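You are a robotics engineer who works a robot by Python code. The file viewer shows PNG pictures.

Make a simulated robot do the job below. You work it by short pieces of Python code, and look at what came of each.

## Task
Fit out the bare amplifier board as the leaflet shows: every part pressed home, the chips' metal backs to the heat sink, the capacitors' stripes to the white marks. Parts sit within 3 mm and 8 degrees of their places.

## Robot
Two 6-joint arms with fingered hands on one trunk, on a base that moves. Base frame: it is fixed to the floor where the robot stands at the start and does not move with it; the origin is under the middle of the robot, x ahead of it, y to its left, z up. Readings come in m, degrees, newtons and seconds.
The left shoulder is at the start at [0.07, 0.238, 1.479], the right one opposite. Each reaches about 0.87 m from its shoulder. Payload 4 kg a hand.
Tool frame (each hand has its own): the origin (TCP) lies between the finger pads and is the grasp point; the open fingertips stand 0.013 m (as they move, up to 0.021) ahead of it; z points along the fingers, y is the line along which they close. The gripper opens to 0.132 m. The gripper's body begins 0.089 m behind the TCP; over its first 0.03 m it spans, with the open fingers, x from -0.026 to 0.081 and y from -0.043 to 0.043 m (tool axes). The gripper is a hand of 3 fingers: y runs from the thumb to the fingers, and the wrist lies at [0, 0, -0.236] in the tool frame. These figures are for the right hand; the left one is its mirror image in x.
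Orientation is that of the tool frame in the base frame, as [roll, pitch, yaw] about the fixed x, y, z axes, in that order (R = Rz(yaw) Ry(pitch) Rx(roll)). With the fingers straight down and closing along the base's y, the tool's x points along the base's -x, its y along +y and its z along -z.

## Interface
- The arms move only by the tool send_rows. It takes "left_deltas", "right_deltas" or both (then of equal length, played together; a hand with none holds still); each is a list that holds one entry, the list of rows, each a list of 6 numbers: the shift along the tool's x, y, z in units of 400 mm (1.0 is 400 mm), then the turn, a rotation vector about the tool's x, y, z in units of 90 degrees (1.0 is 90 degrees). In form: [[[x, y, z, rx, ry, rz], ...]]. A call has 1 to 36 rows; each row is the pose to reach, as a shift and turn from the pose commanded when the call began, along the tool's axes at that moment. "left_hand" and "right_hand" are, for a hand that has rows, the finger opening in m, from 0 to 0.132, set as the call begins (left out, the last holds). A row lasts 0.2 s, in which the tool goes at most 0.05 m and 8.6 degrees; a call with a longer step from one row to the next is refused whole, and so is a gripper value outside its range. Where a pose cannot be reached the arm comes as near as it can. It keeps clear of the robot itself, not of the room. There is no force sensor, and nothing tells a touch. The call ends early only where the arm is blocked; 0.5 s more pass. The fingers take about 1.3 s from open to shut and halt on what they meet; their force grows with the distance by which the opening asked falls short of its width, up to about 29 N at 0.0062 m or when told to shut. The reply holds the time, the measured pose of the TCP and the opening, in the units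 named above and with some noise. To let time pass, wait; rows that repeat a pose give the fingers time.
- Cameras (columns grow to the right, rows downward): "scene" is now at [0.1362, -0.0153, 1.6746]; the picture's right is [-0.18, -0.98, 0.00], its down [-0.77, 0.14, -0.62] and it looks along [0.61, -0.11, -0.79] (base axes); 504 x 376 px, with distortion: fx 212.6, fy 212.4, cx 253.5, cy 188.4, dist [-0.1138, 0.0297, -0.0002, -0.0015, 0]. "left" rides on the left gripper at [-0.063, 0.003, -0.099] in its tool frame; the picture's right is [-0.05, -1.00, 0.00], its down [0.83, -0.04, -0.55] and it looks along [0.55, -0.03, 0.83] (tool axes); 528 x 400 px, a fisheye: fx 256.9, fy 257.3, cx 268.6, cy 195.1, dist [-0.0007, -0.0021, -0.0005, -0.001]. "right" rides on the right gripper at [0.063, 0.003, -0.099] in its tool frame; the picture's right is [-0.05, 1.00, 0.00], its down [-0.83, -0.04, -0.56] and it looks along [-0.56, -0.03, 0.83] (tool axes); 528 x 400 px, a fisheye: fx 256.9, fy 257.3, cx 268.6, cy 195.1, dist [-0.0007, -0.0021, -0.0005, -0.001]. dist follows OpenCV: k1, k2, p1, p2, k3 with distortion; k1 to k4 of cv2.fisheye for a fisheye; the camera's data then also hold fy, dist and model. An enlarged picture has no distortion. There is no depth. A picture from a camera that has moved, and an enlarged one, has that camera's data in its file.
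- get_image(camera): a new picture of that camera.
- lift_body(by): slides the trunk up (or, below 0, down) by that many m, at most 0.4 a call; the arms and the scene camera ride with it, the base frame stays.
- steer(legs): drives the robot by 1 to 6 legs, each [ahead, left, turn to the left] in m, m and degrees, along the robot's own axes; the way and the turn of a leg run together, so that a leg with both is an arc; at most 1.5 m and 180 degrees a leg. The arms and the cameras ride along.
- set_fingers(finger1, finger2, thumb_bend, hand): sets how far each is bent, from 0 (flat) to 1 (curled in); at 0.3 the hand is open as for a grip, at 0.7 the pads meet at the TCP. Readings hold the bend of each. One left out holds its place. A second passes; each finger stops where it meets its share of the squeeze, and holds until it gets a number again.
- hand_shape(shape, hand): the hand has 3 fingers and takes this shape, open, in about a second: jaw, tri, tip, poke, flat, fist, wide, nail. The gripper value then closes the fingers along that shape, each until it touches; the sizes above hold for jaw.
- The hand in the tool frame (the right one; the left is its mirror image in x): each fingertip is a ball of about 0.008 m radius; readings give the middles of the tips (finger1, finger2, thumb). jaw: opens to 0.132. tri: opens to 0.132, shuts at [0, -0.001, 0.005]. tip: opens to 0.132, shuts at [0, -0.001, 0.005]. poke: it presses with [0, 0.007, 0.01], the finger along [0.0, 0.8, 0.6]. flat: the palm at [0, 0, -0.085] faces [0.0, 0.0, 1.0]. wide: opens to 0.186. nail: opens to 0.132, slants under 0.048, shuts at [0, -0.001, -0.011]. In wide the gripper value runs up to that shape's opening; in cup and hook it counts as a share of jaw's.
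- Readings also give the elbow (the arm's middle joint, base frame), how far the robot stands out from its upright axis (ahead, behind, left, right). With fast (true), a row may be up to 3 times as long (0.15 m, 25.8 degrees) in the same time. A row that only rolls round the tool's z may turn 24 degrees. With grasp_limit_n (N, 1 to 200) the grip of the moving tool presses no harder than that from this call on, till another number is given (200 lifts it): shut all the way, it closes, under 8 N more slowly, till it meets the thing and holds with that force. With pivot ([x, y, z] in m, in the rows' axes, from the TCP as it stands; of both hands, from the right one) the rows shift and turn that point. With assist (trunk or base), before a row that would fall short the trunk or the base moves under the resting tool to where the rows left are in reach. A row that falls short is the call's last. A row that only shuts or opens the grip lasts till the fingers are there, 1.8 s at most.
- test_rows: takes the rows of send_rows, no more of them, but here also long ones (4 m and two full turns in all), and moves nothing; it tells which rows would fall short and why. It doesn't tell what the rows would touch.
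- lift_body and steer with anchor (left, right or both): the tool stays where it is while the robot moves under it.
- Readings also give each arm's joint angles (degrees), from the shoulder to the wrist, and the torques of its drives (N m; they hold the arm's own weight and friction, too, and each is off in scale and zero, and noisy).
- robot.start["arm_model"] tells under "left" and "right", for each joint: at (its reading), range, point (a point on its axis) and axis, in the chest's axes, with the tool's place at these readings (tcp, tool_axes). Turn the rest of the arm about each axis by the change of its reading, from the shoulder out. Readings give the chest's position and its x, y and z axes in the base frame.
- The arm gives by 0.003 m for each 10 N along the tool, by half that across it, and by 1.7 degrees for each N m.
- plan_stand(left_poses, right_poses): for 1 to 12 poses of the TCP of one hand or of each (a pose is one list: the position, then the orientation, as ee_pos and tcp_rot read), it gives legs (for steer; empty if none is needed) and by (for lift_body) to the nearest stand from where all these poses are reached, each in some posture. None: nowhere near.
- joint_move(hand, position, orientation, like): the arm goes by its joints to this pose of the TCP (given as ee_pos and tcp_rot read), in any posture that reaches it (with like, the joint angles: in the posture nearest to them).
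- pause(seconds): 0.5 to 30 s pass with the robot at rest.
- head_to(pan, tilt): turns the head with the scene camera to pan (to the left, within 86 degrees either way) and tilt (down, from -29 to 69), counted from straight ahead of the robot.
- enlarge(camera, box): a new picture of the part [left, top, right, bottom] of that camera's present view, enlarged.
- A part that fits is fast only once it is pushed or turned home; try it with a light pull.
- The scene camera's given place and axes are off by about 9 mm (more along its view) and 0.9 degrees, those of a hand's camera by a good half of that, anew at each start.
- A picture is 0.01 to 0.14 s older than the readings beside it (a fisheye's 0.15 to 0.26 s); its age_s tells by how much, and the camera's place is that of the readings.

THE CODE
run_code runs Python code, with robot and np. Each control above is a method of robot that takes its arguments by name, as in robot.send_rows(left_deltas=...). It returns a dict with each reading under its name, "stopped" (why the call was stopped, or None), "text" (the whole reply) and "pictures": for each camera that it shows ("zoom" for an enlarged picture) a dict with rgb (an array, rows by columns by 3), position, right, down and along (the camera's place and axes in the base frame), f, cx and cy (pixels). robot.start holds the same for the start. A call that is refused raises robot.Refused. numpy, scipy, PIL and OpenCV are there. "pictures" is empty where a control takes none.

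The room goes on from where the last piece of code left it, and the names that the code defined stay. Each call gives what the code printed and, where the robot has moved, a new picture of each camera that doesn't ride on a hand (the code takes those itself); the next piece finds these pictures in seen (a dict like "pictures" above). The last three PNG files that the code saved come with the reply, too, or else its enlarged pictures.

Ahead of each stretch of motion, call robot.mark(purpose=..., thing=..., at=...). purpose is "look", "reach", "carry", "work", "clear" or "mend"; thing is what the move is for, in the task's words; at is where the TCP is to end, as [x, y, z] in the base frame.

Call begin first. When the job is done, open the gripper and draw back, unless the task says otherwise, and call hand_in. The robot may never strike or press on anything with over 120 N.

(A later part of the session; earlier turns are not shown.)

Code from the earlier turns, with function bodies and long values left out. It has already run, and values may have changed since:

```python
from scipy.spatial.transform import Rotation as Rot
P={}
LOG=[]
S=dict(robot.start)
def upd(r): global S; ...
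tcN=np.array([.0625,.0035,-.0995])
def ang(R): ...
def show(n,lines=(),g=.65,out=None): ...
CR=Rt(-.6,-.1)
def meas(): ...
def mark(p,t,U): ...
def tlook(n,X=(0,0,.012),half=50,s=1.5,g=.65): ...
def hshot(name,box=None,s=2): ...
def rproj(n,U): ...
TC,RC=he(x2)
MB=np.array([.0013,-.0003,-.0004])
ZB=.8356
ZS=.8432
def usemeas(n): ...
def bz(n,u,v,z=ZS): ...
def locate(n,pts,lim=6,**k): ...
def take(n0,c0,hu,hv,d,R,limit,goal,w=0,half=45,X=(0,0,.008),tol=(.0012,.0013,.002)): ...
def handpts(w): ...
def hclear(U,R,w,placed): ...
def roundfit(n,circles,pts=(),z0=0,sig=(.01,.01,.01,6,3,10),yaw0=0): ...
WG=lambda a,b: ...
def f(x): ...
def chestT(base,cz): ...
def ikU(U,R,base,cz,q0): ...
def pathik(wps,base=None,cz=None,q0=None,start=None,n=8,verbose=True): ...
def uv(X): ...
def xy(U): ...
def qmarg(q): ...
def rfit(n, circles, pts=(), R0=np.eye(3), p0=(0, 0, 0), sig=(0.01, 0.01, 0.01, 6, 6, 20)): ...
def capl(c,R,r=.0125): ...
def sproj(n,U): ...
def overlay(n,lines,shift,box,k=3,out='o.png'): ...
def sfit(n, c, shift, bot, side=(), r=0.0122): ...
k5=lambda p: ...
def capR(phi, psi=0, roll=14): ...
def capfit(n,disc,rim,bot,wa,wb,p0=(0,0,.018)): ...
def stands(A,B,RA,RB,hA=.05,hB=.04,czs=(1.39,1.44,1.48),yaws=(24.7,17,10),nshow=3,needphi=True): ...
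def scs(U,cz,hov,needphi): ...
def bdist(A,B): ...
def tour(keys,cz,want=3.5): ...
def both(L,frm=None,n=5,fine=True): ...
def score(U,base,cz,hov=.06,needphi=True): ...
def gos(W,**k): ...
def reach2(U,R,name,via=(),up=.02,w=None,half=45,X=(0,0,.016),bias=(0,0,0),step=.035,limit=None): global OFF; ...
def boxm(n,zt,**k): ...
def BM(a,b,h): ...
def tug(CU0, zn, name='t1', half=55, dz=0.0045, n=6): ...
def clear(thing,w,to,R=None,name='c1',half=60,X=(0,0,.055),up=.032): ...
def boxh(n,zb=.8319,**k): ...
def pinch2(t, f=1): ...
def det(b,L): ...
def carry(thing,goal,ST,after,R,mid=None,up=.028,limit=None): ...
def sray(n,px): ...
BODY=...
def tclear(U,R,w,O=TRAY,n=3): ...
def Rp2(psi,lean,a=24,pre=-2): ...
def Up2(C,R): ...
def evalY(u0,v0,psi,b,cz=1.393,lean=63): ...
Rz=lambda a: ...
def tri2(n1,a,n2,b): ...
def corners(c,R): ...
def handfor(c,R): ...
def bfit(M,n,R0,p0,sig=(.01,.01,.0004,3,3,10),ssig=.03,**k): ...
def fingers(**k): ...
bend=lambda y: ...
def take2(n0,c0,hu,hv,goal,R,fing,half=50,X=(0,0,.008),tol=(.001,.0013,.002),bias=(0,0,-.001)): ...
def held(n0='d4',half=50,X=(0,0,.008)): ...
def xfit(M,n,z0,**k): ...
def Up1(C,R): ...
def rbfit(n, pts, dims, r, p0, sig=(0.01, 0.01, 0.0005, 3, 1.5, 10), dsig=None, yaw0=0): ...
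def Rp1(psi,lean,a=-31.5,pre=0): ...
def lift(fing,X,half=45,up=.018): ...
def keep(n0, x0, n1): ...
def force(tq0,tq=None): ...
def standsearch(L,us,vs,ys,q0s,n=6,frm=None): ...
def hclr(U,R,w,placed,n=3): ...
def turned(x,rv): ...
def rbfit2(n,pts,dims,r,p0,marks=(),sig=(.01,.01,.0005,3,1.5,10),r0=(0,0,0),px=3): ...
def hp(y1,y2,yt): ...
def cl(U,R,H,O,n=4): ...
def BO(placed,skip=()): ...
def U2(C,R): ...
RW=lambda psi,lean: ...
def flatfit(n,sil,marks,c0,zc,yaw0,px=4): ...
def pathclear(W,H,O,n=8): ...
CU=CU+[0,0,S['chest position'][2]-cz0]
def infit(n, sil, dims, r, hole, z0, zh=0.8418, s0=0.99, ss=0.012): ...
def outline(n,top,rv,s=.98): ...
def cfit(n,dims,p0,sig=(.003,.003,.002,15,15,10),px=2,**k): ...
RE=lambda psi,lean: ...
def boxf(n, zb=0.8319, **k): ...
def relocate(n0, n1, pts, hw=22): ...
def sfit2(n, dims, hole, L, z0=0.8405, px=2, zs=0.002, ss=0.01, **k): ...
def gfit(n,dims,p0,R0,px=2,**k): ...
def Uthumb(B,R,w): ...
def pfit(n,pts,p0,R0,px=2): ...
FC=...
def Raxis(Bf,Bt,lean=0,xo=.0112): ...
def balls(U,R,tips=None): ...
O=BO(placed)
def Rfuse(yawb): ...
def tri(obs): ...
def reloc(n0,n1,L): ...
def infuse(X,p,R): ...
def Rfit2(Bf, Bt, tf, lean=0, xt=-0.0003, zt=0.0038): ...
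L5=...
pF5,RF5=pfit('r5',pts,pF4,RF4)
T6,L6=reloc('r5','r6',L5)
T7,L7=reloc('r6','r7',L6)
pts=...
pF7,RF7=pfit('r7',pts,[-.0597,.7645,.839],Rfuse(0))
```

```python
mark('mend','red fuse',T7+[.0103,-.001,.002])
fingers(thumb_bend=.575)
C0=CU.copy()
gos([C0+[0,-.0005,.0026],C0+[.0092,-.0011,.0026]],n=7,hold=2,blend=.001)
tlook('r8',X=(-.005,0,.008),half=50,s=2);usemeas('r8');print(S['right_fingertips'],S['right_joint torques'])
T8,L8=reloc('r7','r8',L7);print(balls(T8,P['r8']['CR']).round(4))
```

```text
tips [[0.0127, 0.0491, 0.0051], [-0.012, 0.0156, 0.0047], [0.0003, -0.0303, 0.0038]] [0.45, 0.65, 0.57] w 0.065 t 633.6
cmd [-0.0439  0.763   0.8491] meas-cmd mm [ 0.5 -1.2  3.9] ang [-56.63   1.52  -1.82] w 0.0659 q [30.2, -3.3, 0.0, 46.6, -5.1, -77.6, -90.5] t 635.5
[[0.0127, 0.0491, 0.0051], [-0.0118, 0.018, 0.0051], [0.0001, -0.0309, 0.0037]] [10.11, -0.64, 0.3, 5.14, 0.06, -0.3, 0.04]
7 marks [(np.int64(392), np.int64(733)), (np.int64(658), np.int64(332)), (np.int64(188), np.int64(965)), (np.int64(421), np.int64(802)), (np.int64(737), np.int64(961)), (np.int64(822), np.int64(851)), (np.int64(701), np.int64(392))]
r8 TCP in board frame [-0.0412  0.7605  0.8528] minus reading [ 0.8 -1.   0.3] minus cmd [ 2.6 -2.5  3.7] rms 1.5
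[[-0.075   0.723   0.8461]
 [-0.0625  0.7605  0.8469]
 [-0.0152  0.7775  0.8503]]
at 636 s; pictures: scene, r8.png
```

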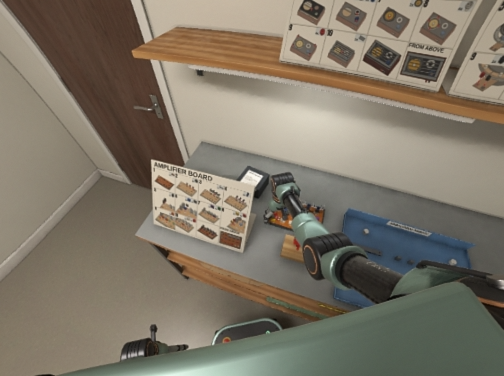

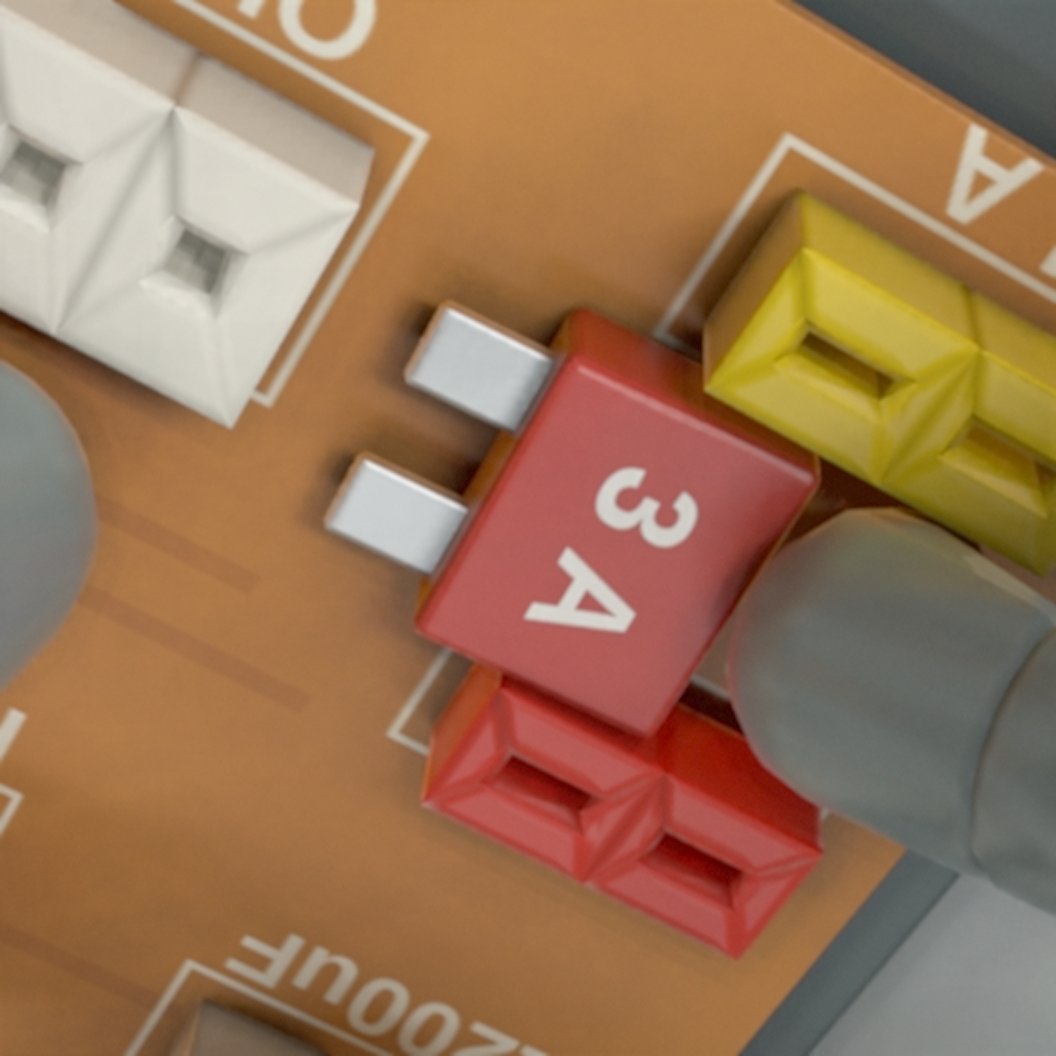

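```python
def flatpts(n,pts,z0=ZB):
    X=np.array([bz(n,*px,z=z0+.00335+k[1]) for k,px in pts]);M=np.array([[-k[2],-k[0]] for k,px in pts])
    a=M-M.mean(0);b=X-X.mean(0);t=np.arctan2((a[:,0]*b[:,1]-a[:,1]*b[:,0]).sum(),(a*b).sum());Rz=np.array([[np.cos(t),-np.sin(t)],[np.sin(t),np.cos(t)]]);p=X.mean(0)-Rz@M.mean(0)
    print(n,'top',p.round(4),'blade yaw',round(np.degrees(t),1),'res mm',(np.linalg.norm(M@Rz.T+p-X,axis=1)*1000).round(1));return np.r_[p,z0+.00335],np.degrees(t)
p8,y8=flatpts('r8',[(FC['lb'],(577,354)),(FC['nb'],(821,480)),(FC['fb'],(648,739)),(FC['mb'],(414,628)),(FC['Lo'],(324,525)),(FC['Li'],(361,452)),(FC['Ri'],(405,377)),(FC['Ro'],(446,301))])
du=-.0283-.0212-p8[0];print(du)
C0=CU.copy()
gos([C0+[0,.003,0],C0+[du+.0003,.0036,-.0003]],n=6,hold=2,blend=.001)
tlook('r9',X=(-.005,0,.008),half=50,s=2);usemeas('r9');print(S['right_fingertips'],S['right_joint torques'])
L8=L8+[((-.0293,.7697,ZB),(268,403)),((-.0293,.752,ZB),(425,136)),((-.0455,.7423,ZB),(788,137))]
T9,L9=reloc('r8','r9',L8);print(balls(T9,P['r9']['CR']).round(4))
```

```text
r8 top [-0.0558  0.7644] blade yaw 2.7 res mm [0.2 0.1 0.  0.1 0.1 0.2 0.  0.3]
0.006331512025237636
cmd [-0.0372  0.7666  0.8488] meas-cmd mm [ 1.5 -0.6  4.2] ang [-56.63   1.54  -1.85] w 0.0659 q [30.0, -2.5, 0.0, 47.0, -4.4, -77.8, -91.1] t 637.2
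[[0.0127, 0.0491, 0.0051], [-0.0116, 0.0189, 0.0054], [0.0001, -0.0309, 0.0037]] [10.87, -0.21, 0.19, 5.35, 0.05, -0.12, 0.02]
9 marks [(np.int64(526), np.int64(747)), (np.int64(806), np.int64(347)), (np.int64(313), np.int64(978)), (np.int64(560), np.int64(817)), (np.int64(872), np.int64(974)), (np.int64(964), np.int64(889)), (np.int64(857), np.int64(407)), (np.int64(579), np.int64(153)), (np.int64(941), np.int64(154))]
r9 TCP in board frame [-0.0342  0.7641  0.8521] minus reading [ 0.2 -1.6 -0.5] minus cmd [ 3.  -2.5  3.3] rms 5.1
[[-0.068   0.7266  0.8453]
 [-0.0561  0.7635  0.8458]
 [-0.0082  0.7811  0.8495]]
at 637 s; pictures: scene, r9.png
```

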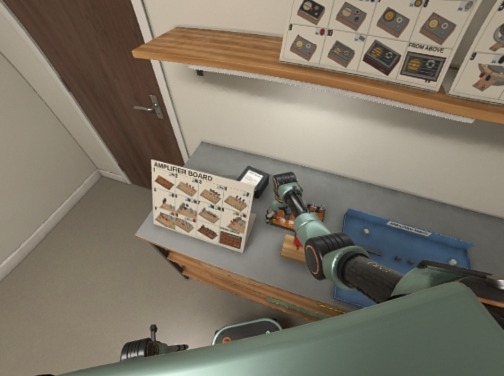

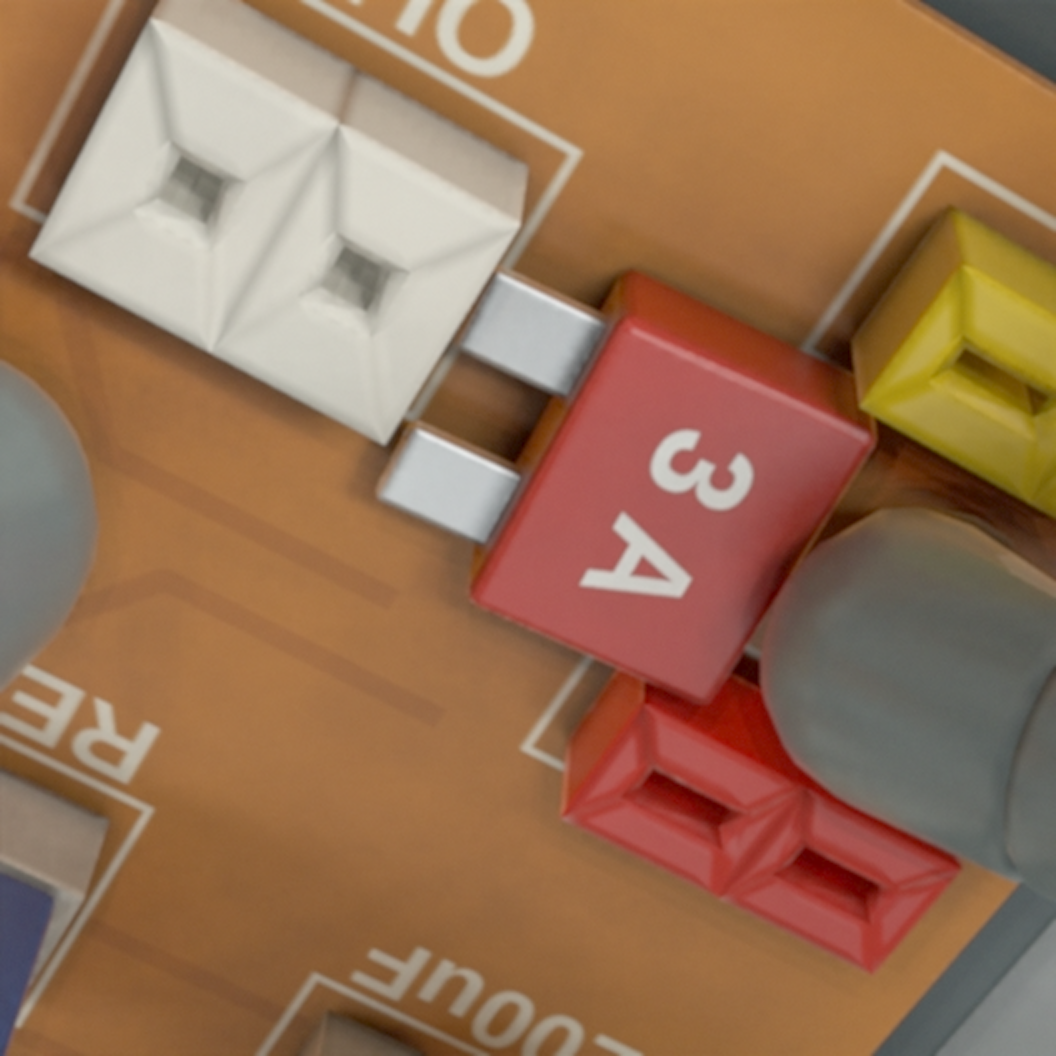

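```python
L9=[l for l in L9 if tuple(map(int,l[1]))!=(964,889)]+[((-.0057,.7697,ZB),(14,205))]
T9=locate('r9',L9);P['r9']['T']=T9
p9,y9=flatpts('r9',[(FC['lb'],(628,313)),(FC['nb'],(879,440)),(FC['fb'],(708,704)),(FC['mb'],(469,598)),(FC['Lo'],(376,496)),(FC['Li'],(413,421)),(FC['Ri'],(459,346)),(FC['Ro'],(502,270))])
RF9=Rfuse(y9)
Bn=p9+RF9.apply([.0093+.0073,0,-.0117]);Bf=p9+RF9.apply([-.0093-.008,0,-.0117]);Bn[2]=.8452;Bf[2]=.8456;print(Bn,Bf)
Uk,Rk,yt=Rfit2(Bn,Bf,(.012,.0158,.0047),lean=5,zt=.0035);print(Uk,ang(Rk),yt)
for y1,ytt in((.0183,-.0188),(.0158,yt)):
    b=balls(Uk,Rk,[[.012,y1,.0047],[-.012,.052,.0053],[-.0003,ytt,.0035]]);print(b.round(4),infuse(b[[0,2]],p9,RF9));print(cl(Uk,Rk,np.vstack([hp(y1,.052,ytt),BODY]),O,7))
```

```text
r9 TCP in board frame [-0.0341  0.7639  0.8527] minus reading [ 0.3 -1.8  0.1] minus cmd [ 3.1 -2.7  3.9] rms 1.8
r9 top [-0.0501  0.7641] blade yaw 4.0 res mm [0.3 0.1 0.2 0.2 0.  0.2 0.2 0.5]
[-0.0373  0.7484  0.8452] [-0.0396  0.7822  0.8456]
[-0.0437  0.7672  0.8499] [-17.1364  -2.4228   4.5984] -0.01576960563580109
[[-0.038   0.746   0.8453]
 [-0.0708  0.7209  0.8483]
 [-0.0388  0.7851  0.8454]] [[ 18.9   6.4 -10.8]
 [-20.1   6.5 -12.8]]
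A3:0.6#0 board:0.9#0 A1:1.9#21 RL:2.0#8 C2:4.3#9 O1:5.6#21 C1:29.3#13
[[-0.0373  0.7484  0.8452]
 [-0.0708  0.7209  0.8483]
 [-0.0396  0.7822  0.8456]] [[ 16.6   6.2 -11.7]
 [-17.3   6.7 -11.7]]
A3:-0.3#0 board:1.1#0 A1:2.5#21 O1:3.7#21 RL:4.1#8 C2:4.4#10 C1:31.0#13
at 637 s; pictures: none, as the robot has not moved
```

```python
Bn=np.array([-.0379,.7484,.8452]);Bf=np.array([-.0387,.7823,.8455])
Uk,Rk,yt=Rfit2(Bn,Bf,(.012,.0158,.0047),lean=3.5,zt=.0035);print(Uk,ang(Rk),yt)
OFF=T9-CU+[0,.0006,0]
W=[(CU+[-.0012,0,.009],CR),(Uk-OFF+[0,0,.0085],Rk)]
print(pathclear([(u+OFF,r) for u,r in W],np.vstack([hp(.03,.019,-.028),BODY]),O))
mark('mend','red fuse',Uk)
gos(W,n=11,hold=1,grip=.021,blend=.004);print(S['right_fingertips'])
fingers(finger2=.43)
tlook('s1',X=(.004,0,.012),half=50,s=2);usemeas('s1');print(S['right_fingertips'],meas()[0]+MB,CU+OFF)
```

```text
[-0.0435  0.7675  0.8497] [-19.8444  -2.1886   3.1486] -0.01577863201596933
[(-1.3, 'RL:-1.3#3'), (-0.9, 'RL:-0.9#4'), (0.0, 'RL:0.0#3')]
cmd [-0.0467  0.7695  0.8543] meas-cmd mm [-0.1 -1.2  4.3] ang [-20.19  -2.28   3.16] w 0.0212 q [30.2, -0.7, 0.0, 47.7, 3.3, -77.6, -130.2] t 639.9
[[0.012, 0.0176, 0.0049], [-0.0115, 0.0188, 0.0055], [0.001, -0.02, 0.0044]]
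tips [[0.012, 0.0176, 0.0049], [-0.0114, 0.0292, 0.0074], [0.001, -0.02, 0.0044]] [0.64, 0.56, 0.63] w 0.0249 t 641.2
[[0.012, 0.0176, 0.0049], [-0.0114, 0.0292, 0.0074], [0.001, -0.02, 0.0044]] [-0.0453  0.768   0.858 ] [-0.0435  0.7675  0.8582]
at 641 s; pictures: scene, s1.png
```

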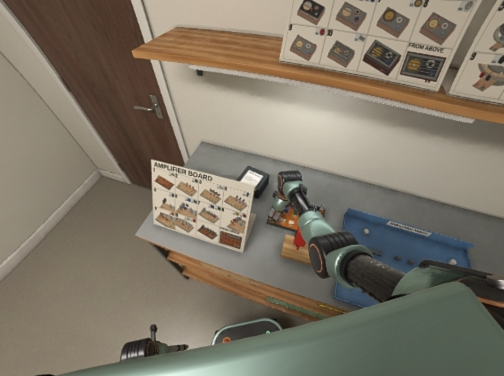

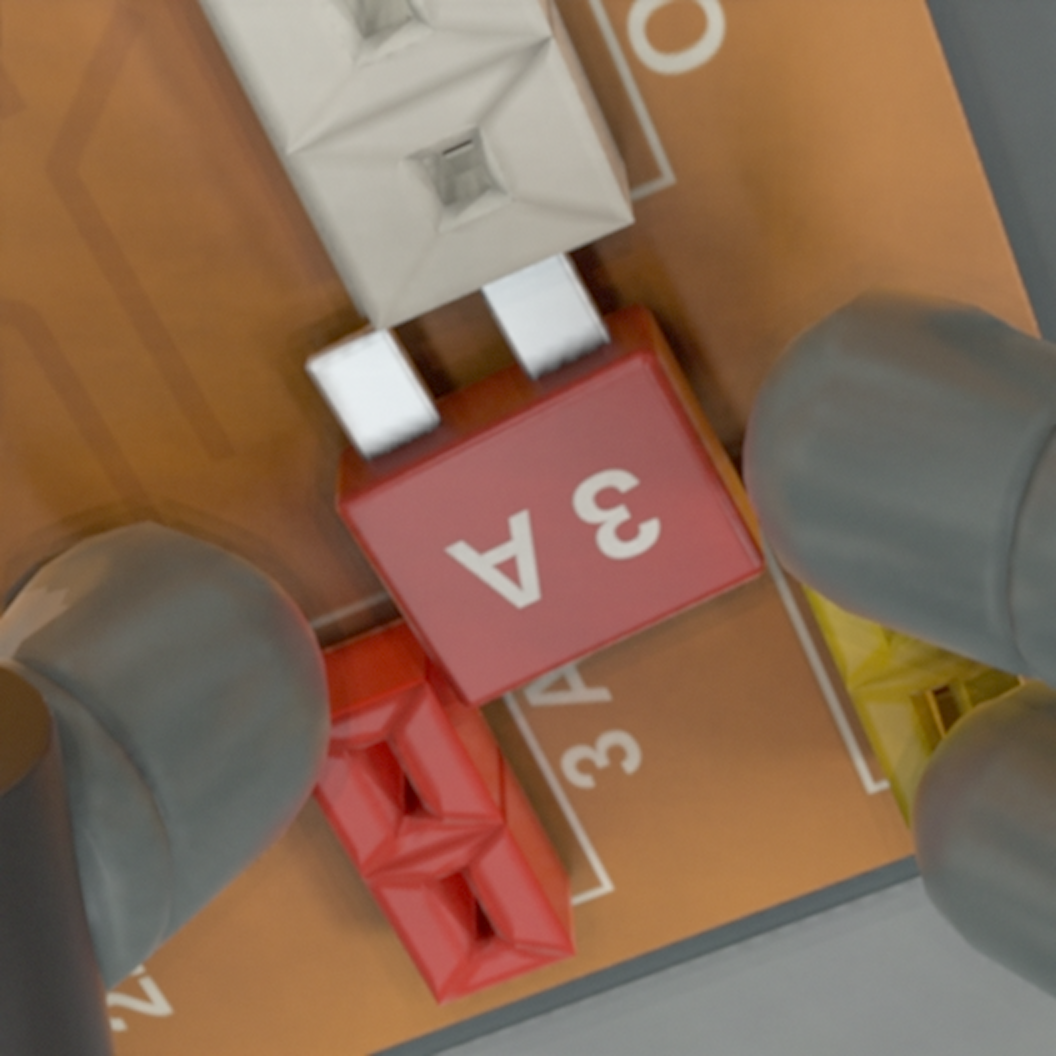

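```python
Ls=[((-.0703,.7726,ZB),(610,888)),((-.0701,.7552,ZB),(872,790)),((-.0293,.752,ZB),(671,181)),((-.0684,.7836,ZS),(443,1004)),((-.0684,.7745,ZS),(577,955)),((-.0275,.7682,ZS),(380,330)),((-.0275,.7539,ZS),(634,221)),((-.0175,.7539,ZS),(553,38)),((-.0175,.7682,ZS),(289,152))]
Ts=locate('s1',Ls);P['s1']['T']=Ts
ps,ys=flatpts('s1',[(FC['lb'],(652,350)),(FC['nb'],(769,571)),(FC['fb'],(472,709)),(FC['mb'],(337,508)),(FC['Lo'],(305,362))])
print(balls(Ts,P['s1']['CR']).round(4));d=Uk-Ts;print(d)
gos([CU+[d[0],d[1],-.002]],n=4,hold=3)
tlook('s2',X=(.004,0,.012),half=50,s=2);usemeas('s2');print(S['right_fingertips'])
T2,L2=reloc('s1','s2',Ls);print(balls(T2,P['s2']['CR']).round(4),Uk-T2)
```

```text
s1 TCP in board frame [-0.0433  0.767   0.8592] minus reading [ 2.  -1.   1.2] minus cmd [ 3.4 -2.5  4.9] rms 2.1
s1 top [-0.0499  0.7642] blade yaw 4.1 res mm [0.1 0.1 0.1 0.2 0.1]
[[-0.0384  0.7462  0.8546]
 [-0.0645  0.7434  0.8538]
 [-0.0357  0.7853  0.8538]]
[-0.0003  0.0004 -0.0095]
cmd [-0.047   0.77    0.8523] meas-cmd mm [-0.  -2.3  4.4] ang [-20.2   -2.34   3.15] w 0.0249 q [30.4, -0.8, 0.0, 46.9, 3.3, -77.0, -130.1] t 643.1
[[0.012, 0.0176, 0.0049], [-0.0124, 0.0435, 0.0068], [0.001, -0.02, 0.0044]]
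8 marks [(np.int64(603), np.int64(904)), (np.int64(868), np.int64(805)), (np.int64(664), np.int64(188)), (np.int64(433), np.int64(1022)), (np.int64(569), np.int64(972)), (np.int64(368), np.int64(340)), (np.int64(625), np.int64(229)), (np.int64(275), np.int64(159))]
s2 TCP in board frame [-0.044   0.7668  0.8568] minus reading [ 1.7 -0.5  0.5] minus cmd [ 3.  -3.2  4.5] rms 2.0
[[-0.0391  0.746   0.8522]
 [-0.071   0.7301  0.8528]
 [-0.0364  0.785   0.8514]] [ 0.0004  0.0007 -0.0071]
at 643 s; pictures: scene, s2.png
```

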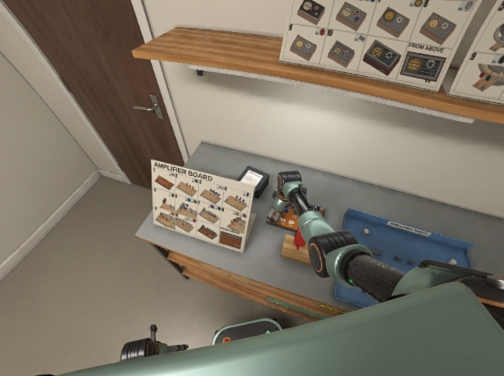

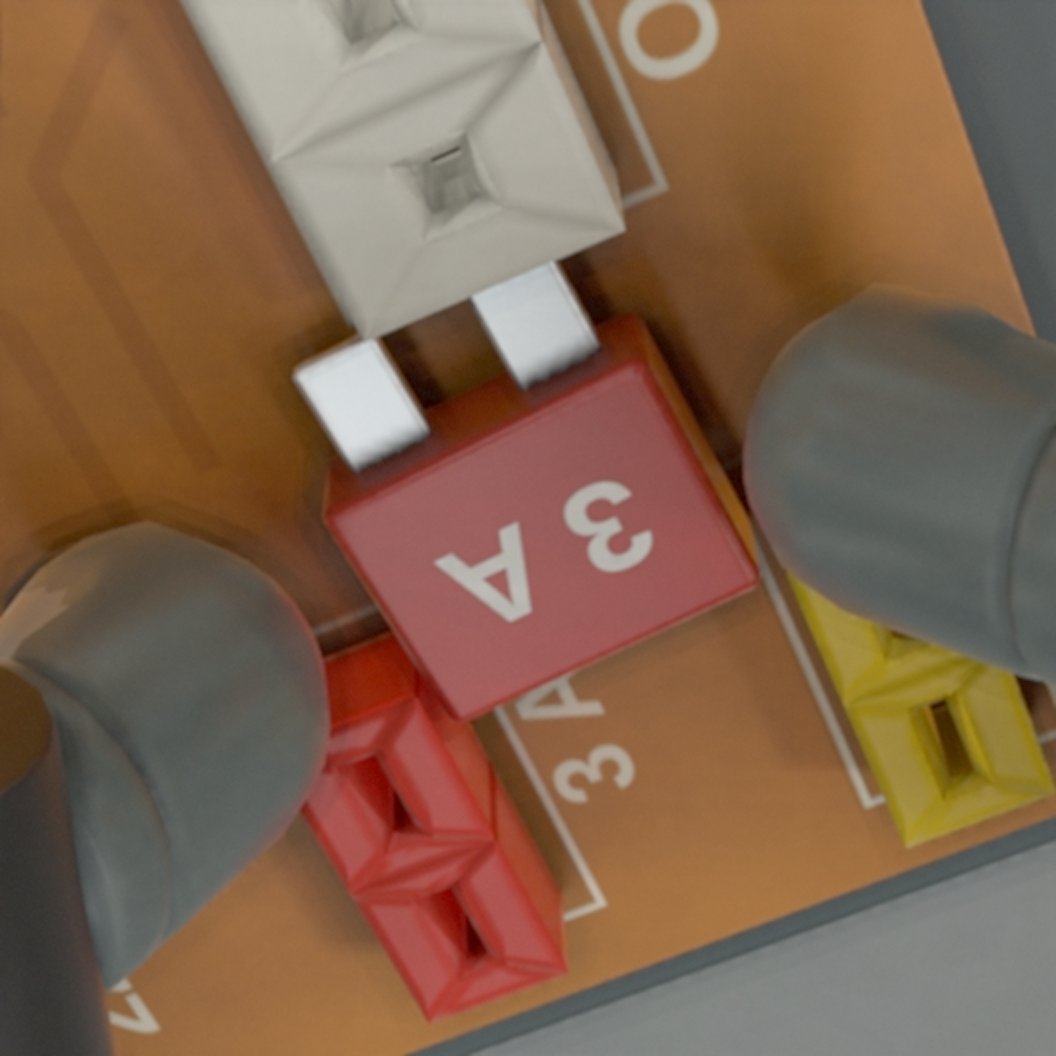

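```python
print(S['right_joint torques']);tq0=np.array(S['right_joint torques'])
Rn=Rot.from_rotvec(xy([1,0,0])*np.radians(1.4)).as_matrix()@CR
gos([(CU+[.0005,.0003,-.0065],Rn)],n=4,hold=2)
tlook('s3',X=(.004,0,.012),half=50,s=2);usemeas('s3');print(S['right_fingertips'],S['right_joint torques'],force(tq0))
T3,L3=reloc('s2','s3',L2);b=balls(T3,P['s3']['CR']);print(b.round(4),infuse(b[[0,2]],ps,Rfuse(ys)),uv(S['right_ee_pos']))
```

```text
[10.72, 0.08, 0.26, 5.41, 0.15, -0.09, 0.04]
cmd [-0.0465  0.7703  0.8458] meas-cmd mm [ 0.7 -1.   4.6] ang [-20.12  -0.88   3.27] w 0.0245 q [29.9, -0.9, 0.0, 46.7, 2.4, -75.1, -130.0] t 644.4
[[0.012, 0.0176, 0.0049], [-0.0115, 0.0515, 0.0055], [-0.0001, -0.0196, 0.0044]] [9.76, -0.51, 0.29, 5.21, 0.09, -0.12, 0.04] [-0.5 -0.6 -1.3]
6 marks [(np.int64(645), np.int64(970)), (np.int64(919), np.int64(875)), (np.int64(717), np.int64(248)), (np.int64(410), np.int64(405)), (np.int64(676), np.int64(296)), (np.int64(316), np.int64(221))]
s3 TCP in board frame [-0.0423  0.768   0.8514] minus reading [ 2.2 -0.9  1.4] minus cmd [ 4.2 -2.2  5.6] rms 2.2
[[-0.0374  0.7474  0.8463]
 [-0.0711  0.7236  0.8478]
 [-0.0359  0.7865  0.8465]] [[ 17.6   7.3 -11.3]
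 [-21.2   7.5 -15.5]] [-0.0466  0.7693  0.8498]
at 644 s; pictures: scene, s3.png
```

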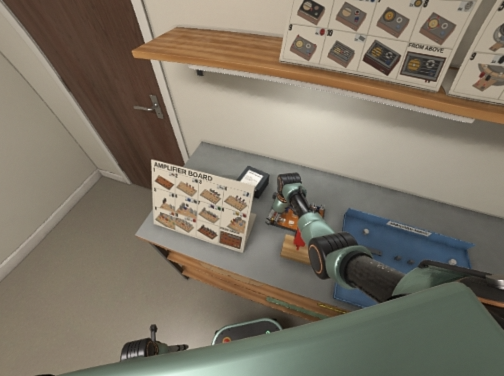

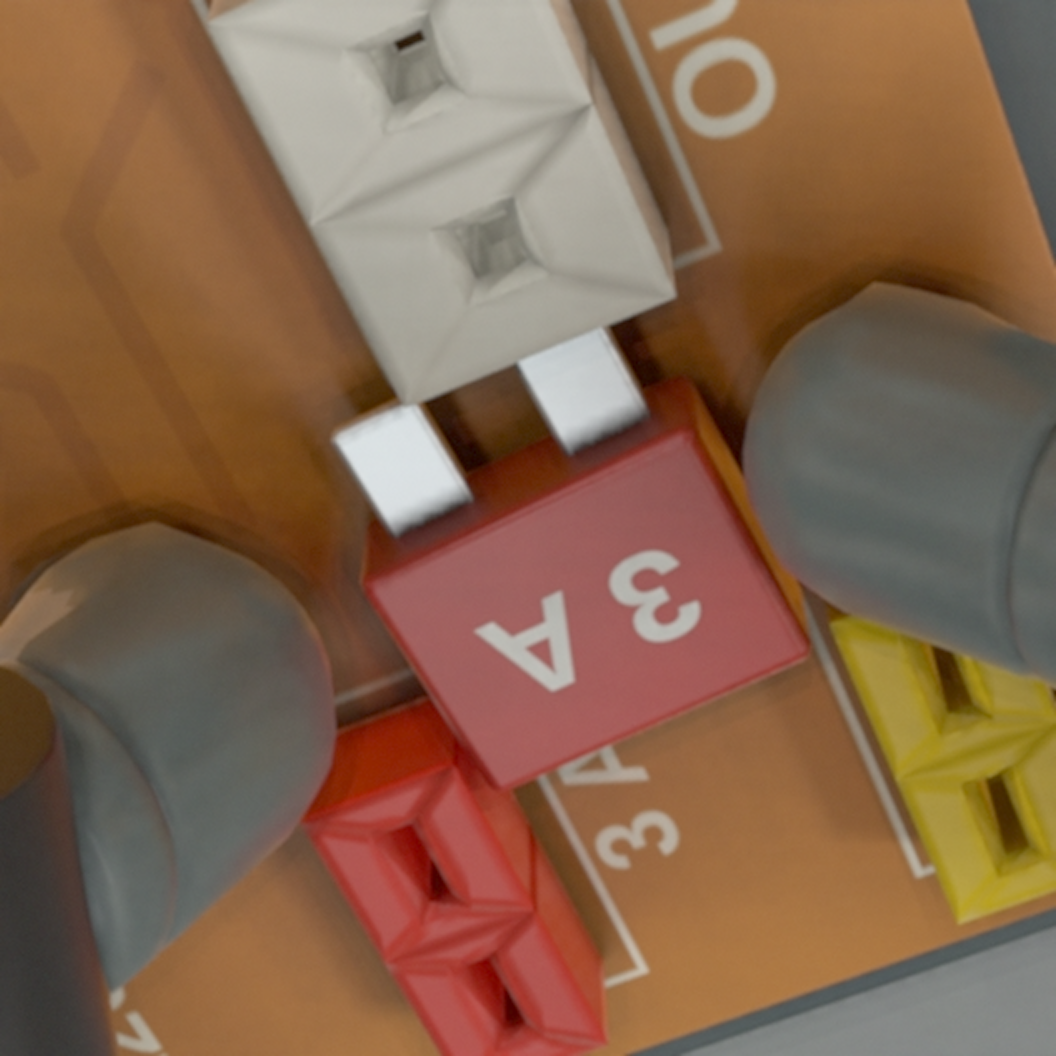

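```python
gos([CU+[-.0015,-.0004,0]],n=2,hold=2)
tlook('s4',X=(.004,0,.012),half=50,s=2);usemeas('s4');print(S['right_fingertips'],S['right_joint torques'],force(tq0))
L3=L3+[((-.0684,.7745,ZS),(607,1044)),((-.0473,.7837,ZS),(302,824)),((-.0472,.7535,ZS),(829,622)),((-.0683,.7534,ZS),(959,924))]
print(locate('s3',L3))
T4,L4=reloc('s3','s4',L3);b=balls(T4,P['s4']['CR']);print(b.round(4),infuse(b[[0,2]],ps,Rfuse(ys)),uv(S['right_ee_pos']))
b=balls(T4,P['s4']['CR'],[[.012,.0158,.0047],[-.012,.052,.0053],[0,-.0158,.0036]]);print(b.round(4),infuse(b[[0,2]],ps,Rfuse(ys)))
```

```text
cmd [-0.048   0.7699  0.8458] meas-cmd mm [ 1.7 -1.3  4. ] ang [-20.17  -0.82   3.13] w 0.0243 q [30.0, -1.0, 0.0, 46.5, 2.2, -75.1, -129.8] t 645.3
[[0.012, 0.0176, 0.0049], [-0.0115, 0.0515, 0.0055], [-0.0001, -0.0196, 0.0044]] [9.87, -1.29, 0.27, 4.77, 0.43, 0.11, 0.04] [-2.1 -0.1 -3. ]
s3 TCP in board frame [-0.0425  0.7681  0.8508] minus reading [ 2.  -0.9  0.8] minus cmd [ 4.  -2.1  5. ] rms 2.4
[-0.0425  0.7681  0.8508]
9 marks [(np.int64(637), np.int64(967)), (np.int64(912), np.int64(872)), (np.int64(708), np.int64(243)), (np.int64(400), np.int64(400)), (np.int64(666), np.int64(290)), (np.int64(305), np.int64(214)), (np.int64(296), np.int64(827)), (np.int64(821), np.int64(619)), (np.int64(952), np.int64(921))]
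s4 TCP in board frame [-0.043   0.7678  0.8507] minus reading [ 2.  -0.4  1.3] minus cmd [ 5.  -2.   4.9] rms 3.5
[[-0.0381  0.7472  0.8456]
 [-0.0718  0.7234  0.847 ]
 [-0.0366  0.7862  0.8458]] [[ 17.8   6.6 -10.6]
 [-21.1   6.9 -14.9]] [-0.0471  0.7689  0.8497]
[[-0.0374  0.7488  0.8457]
 [-0.0724  0.7231  0.8472]
 [-0.0377  0.7827  0.8467]] [[ 16.2   6.8 -11.4]
 [-17.6   7.7 -13.4]]
at 645 s; pictures: scene, s4.png
```

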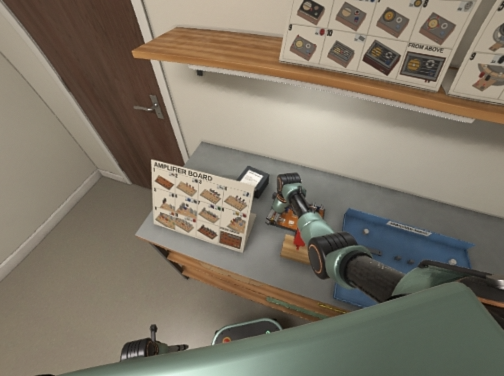

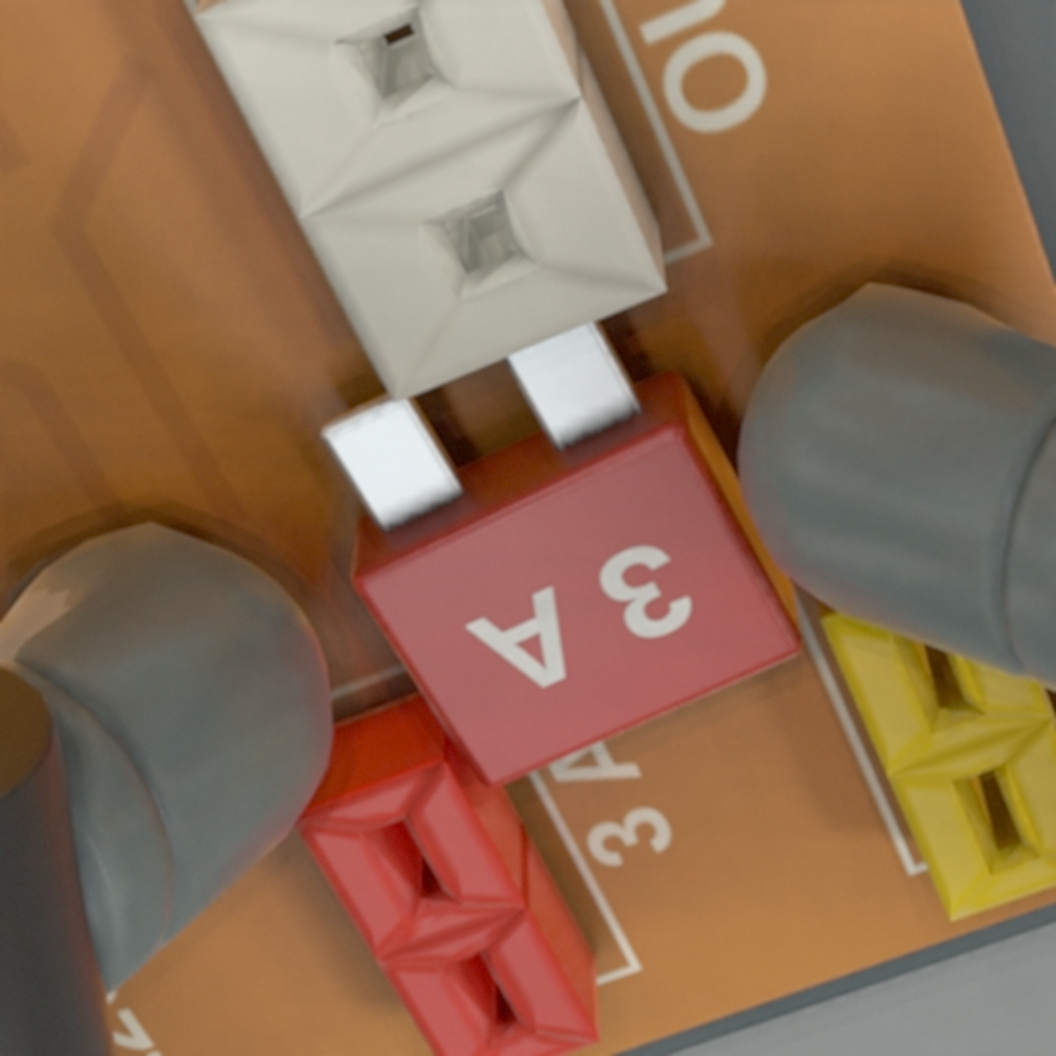

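```python
TB=np.array([-.0013,0,.002])
gos([CU+[.0011,0,.0013]],n=2,hold=2)
tlook('s5',X=(.004,0,.012),half=50,s=2);usemeas('s5');print(S['right_fingertips'],S['right_joint torques'],force(tq0))
L4=[l for l in L4 if l[0]!=(-.0473,.7837,ZS)]
T5,L5=reloc('s4','s5',L4)
b=balls(T5,P['s5']['CR'],np.array(S['right_fingertips'])+TB);print(b.round(4),infuse(b[[0,2]],ps,Rfuse(ys)),uv(S['right_ee_pos']))
b=balls(T5,P['s5']['CR'],np.array([[.012,.0158,.0047],[-.012,.052,.0053],[0,-.0158,.0036]])+TB);print(b.round(4),infuse(b[[0,2]],ps,Rfuse(ys)))
```

```text
cmd [-0.0469  0.7699  0.8471] meas-cmd mm [ 1.  -2.1  3.9] ang [-20.18  -0.52   3.36] w 0.0242 q [29.3, -1.1, 0.0, 47.7, 2.0, -75.2, -129.8] t 646.2
[[0.012, 0.0176, 0.0049], [-0.0115, 0.0515, 0.0055], [-0.0001, -0.0205, 0.0041]] [10.6, -0.88, 0.29, 5.5, 0.29, 0.26, 0.07] [-1.8  0.6 -1.8]
8 marks [(np.int64(631), np.int64(965)), (np.int64(906), np.int64(870)), (np.int64(701), np.int64(241)), (np.int64(394), np.int64(398)), (np.int64(659), np.int64(288)), (np.int64(298), np.int64(211)), (np.int64(814), np.int64(617)), (np.int64(945), np.int64(919))]
s5 TCP in board frame [-0.0431  0.7675  0.851 ] minus reading [1.5 0.  0.4] minus cmd [ 3.8 -2.4  3.9] rms 2.8
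[[-0.0395  0.7473  0.8439]
 [-0.0733  0.7236  0.8452]
 [-0.0377  0.7872  0.8446]] [[ 17.6   4.9  -9.1]
 [-22.1   5.6 -13.8]] [-0.0457  0.7669  0.8503]
[[-0.0389  0.749   0.844 ]
 [-0.0739  0.7233  0.8455]
 [-0.0392  0.7828  0.8452]] [[ 16.    5.1  -9.9]
 [-17.8   6.2 -12. ]]
at 646 s; pictures: scene, s5.png
```

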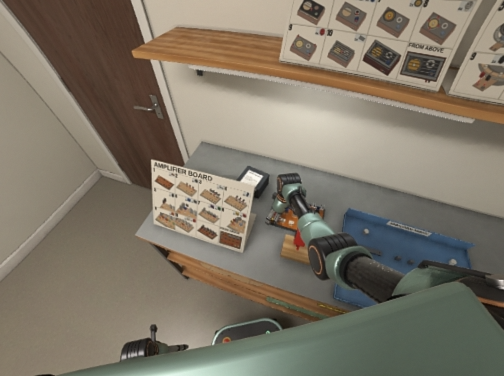

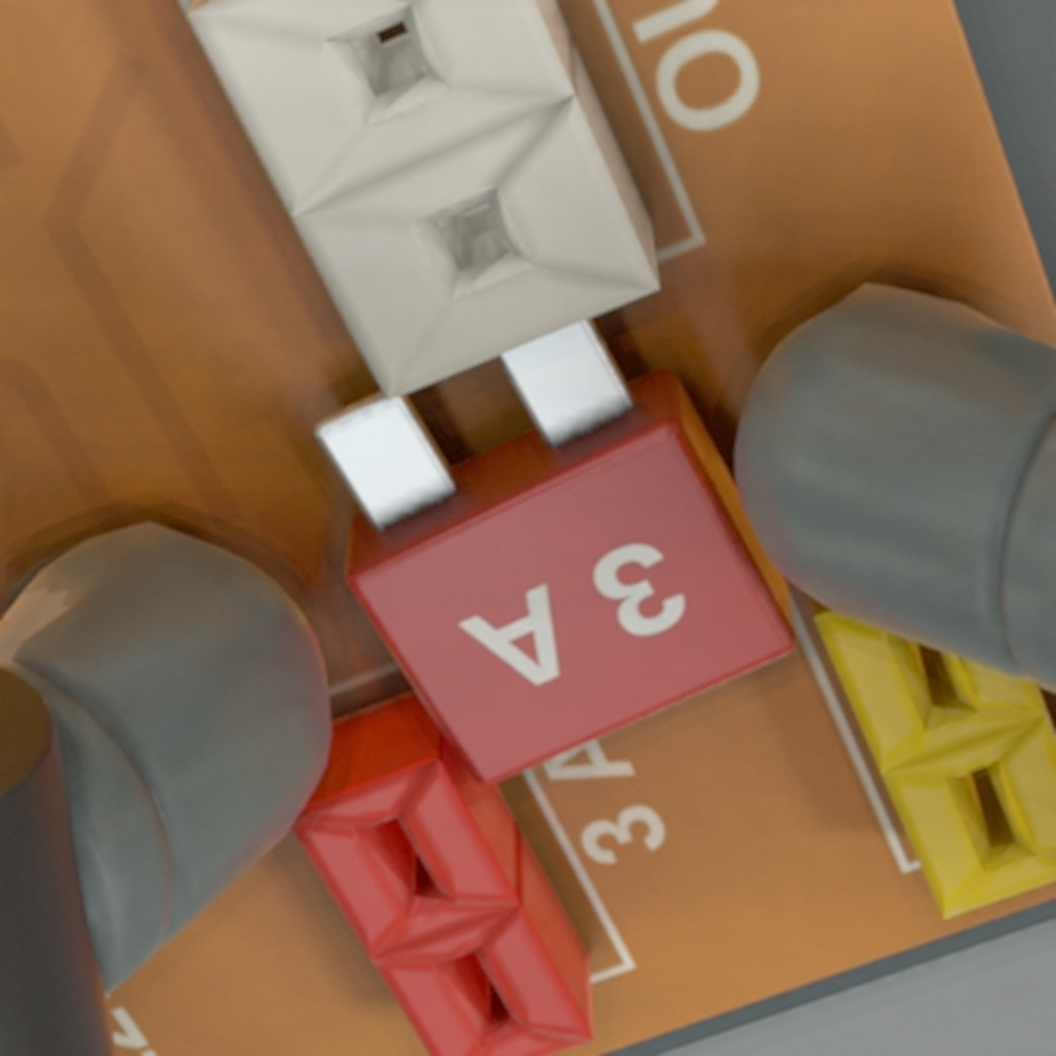

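```python
Rn=Rot.from_rotvec(xy([1,0,0])*np.radians(-2.0)).as_matrix()@CR
gos([(CU+[.0008,0,.0005],Rn)],n=2,hold=2)
tlook('s6',X=(.004,0,.012),half=50,s=2);usemeas('s6');print(S['right_fingertips'],S['right_joint torques'],force(tq0))
T6,L6=reloc('s5','s6',L5)
b=balls(T6,P['s6']['CR'],np.array(S['right_fingertips'])+TB);print(b.round(4),infuse(b[[0,2]],ps,Rfuse(ys)),uv(S['right_ee_pos']))
b=balls(T6,P['s6']['CR'],np.array([[.012,.0158,.0047],[-.012,.052,.0053],[0,-.0158,.0036]])+TB);print(b.round(4),infuse(b[[0,2]],ps,Rfuse(ys)))
```

```text
cmd [-0.0461  0.7699  0.8476] meas-cmd mm [ 1.7 -2.6  3.6] ang [-20.2   -2.35   2.82] w 0.0242 q [31.2, -0.7, 0.0, 44.7, 3.3, -75.9, -130.3] t 647.1
[[0.012, 0.0176, 0.0049], [-0.0115, 0.0515, 0.0055], [-0.0001, -0.0205, 0.0041]] [10.22, 0.61, 0.25, 5.5, 0.22, -0.08, 0.01] [ 0.6  0.2 -0.5]
8 marks [(np.int64(610), np.int64(966)), (np.int64(884), np.int64(867)), (np.int64(676), np.int64(240)), (np.int64(372), np.int64(397)), (np.int64(636), np.int64(285)), (np.int64(276), np.int64(212)), (np.int64(791), np.int64(612)), (np.int64(924), np.int64(914))]
s6 TCP in board frame [-0.0433  0.7667  0.8515] minus reading [-0.3 -0.3  0.7] minus cmd [ 2.7 -3.2  3.9] rms 2.5
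[[-0.0397  0.7463  0.845 ]
 [-0.0735  0.7226  0.847 ]
 [-0.0379  0.7862  0.8445]] [[ 18.6   6.1  -8.9]
 [-21.1   5.5 -13.5]] [-0.0444  0.7674  0.8516]
[[-0.0391  0.748   0.8451]
 [-0.0741  0.7223  0.8473]
 [-0.0394  0.7818  0.8452]] [[ 16.9   6.2  -9.6]
 [-16.8   6.2 -11.7]]
at 647 s; pictures: scene, s6.png
```

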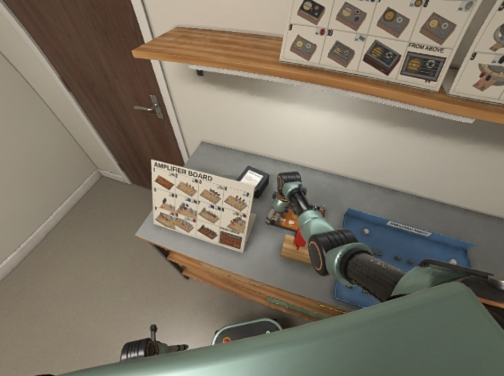

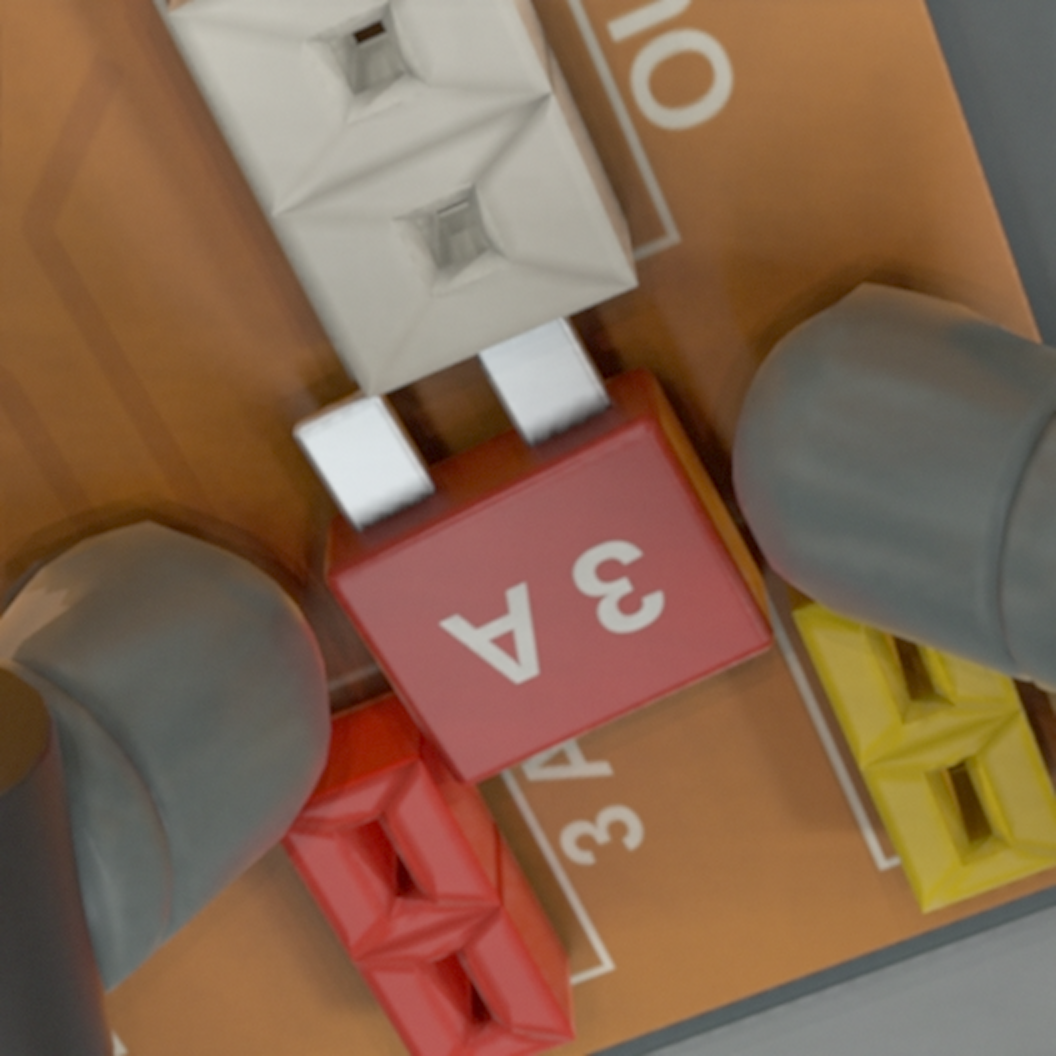

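```python
fingers(finger1=.668,thumb_bend=.664)
upd(robot.pause(seconds=.5));print(S['right_fingertips'],S['right_bend'])
tlook('s7',X=(.004,0,.012),half=50,s=2);usemeas('s7')
T7,L7=reloc('s6','s7',L6)
b=balls(T7,P['s7']['CR'],np.array(S['right_fingertips'])+TB);print(b.round(4),infuse(b[[0,2]],ps,Rfuse(ys)))
```

```text
tips [[0.0123, 0.0151, 0.0052], [-0.0115, 0.0515, 0.0055], [-0.0006, -0.0157, 0.0042]] [0.66, 0.43, 0.66] w 0.0172 t 648.4
[[0.0119, 0.0141, 0.0045], [-0.0115, 0.0515, 0.0055], [0.0002, -0.0168, 0.0039]] [0.66, 0.43, 0.66]
7 marks [(np.int64(612), np.int64(976)), (np.int64(885), np.int64(877)), (np.int64(677), np.int64(254)), (np.int64(380), np.int64(409)), (np.int64(638), np.int64(301)), (np.int64(280), np.int64(229)), (np.int64(925), np.int64(924))]
s7 TCP in board frame [-0.0425  0.7665  0.8518] minus reading [ 0.6 -0.4  0.6] minus cmd [ 3.6 -3.3  4.2] rms 3.4
[[-0.0377  0.7494  0.8455]
 [-0.0726  0.7224  0.8473]
 [-0.038   0.7825  0.8451]] [[ 15.6   6.6 -11.1]
 [-17.4   6.2 -13.1]]
at 649 s; pictures: scene, s7.png
```

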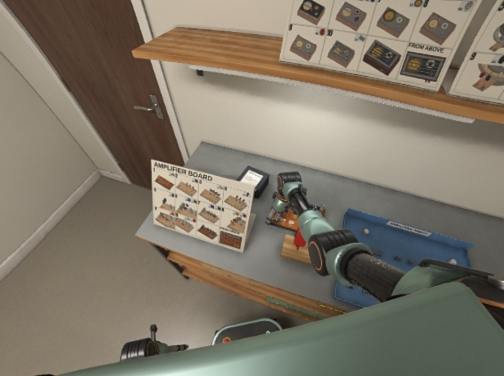

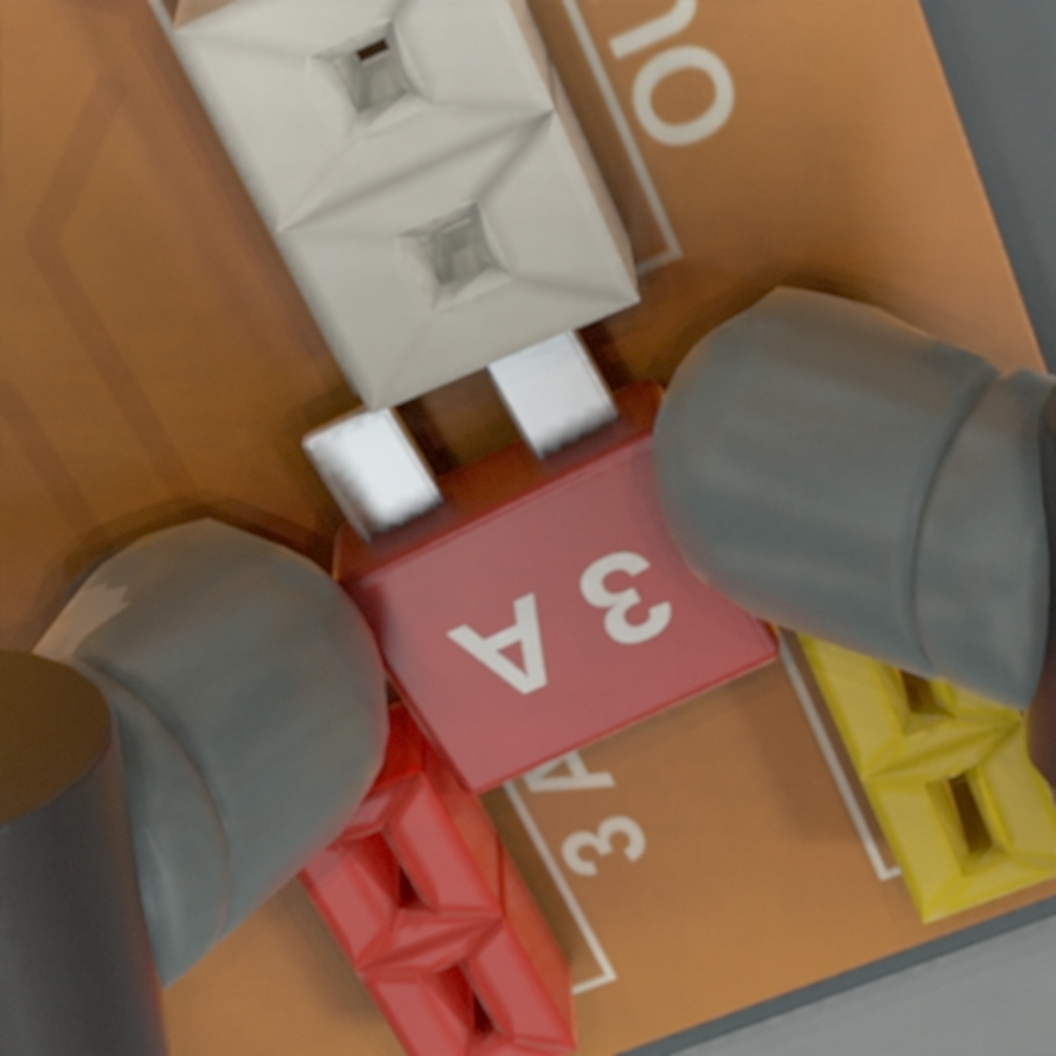

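```python
mark('mend','red fuse',T7+[0,0,.014])
gos([CU+[0,0,.014]],n=6,hold=1)
tlook('s8',X=(.004,0,.012),half=50,s=2);usemeas('s8');print(S['right_fingertips'],S['right_bend'])
```

```text
cmd [-0.0461  0.7699  0.8616] meas-cmd mm [ 1.8 -0.6  3.4] ang [-20.18  -2.36   2.87] w 0.0172 q [30.0, -0.5, 0.0, 49.3, 3.4, -79.3, -130.2] t 650.5
[[0.0118, 0.0146, 0.0048], [-0.0115, 0.0515, 0.0055], [-0.0002, -0.0154, 0.0038]] [0.66, 0.43, 0.66]
at 651 s; pictures: scene, s8.png
```

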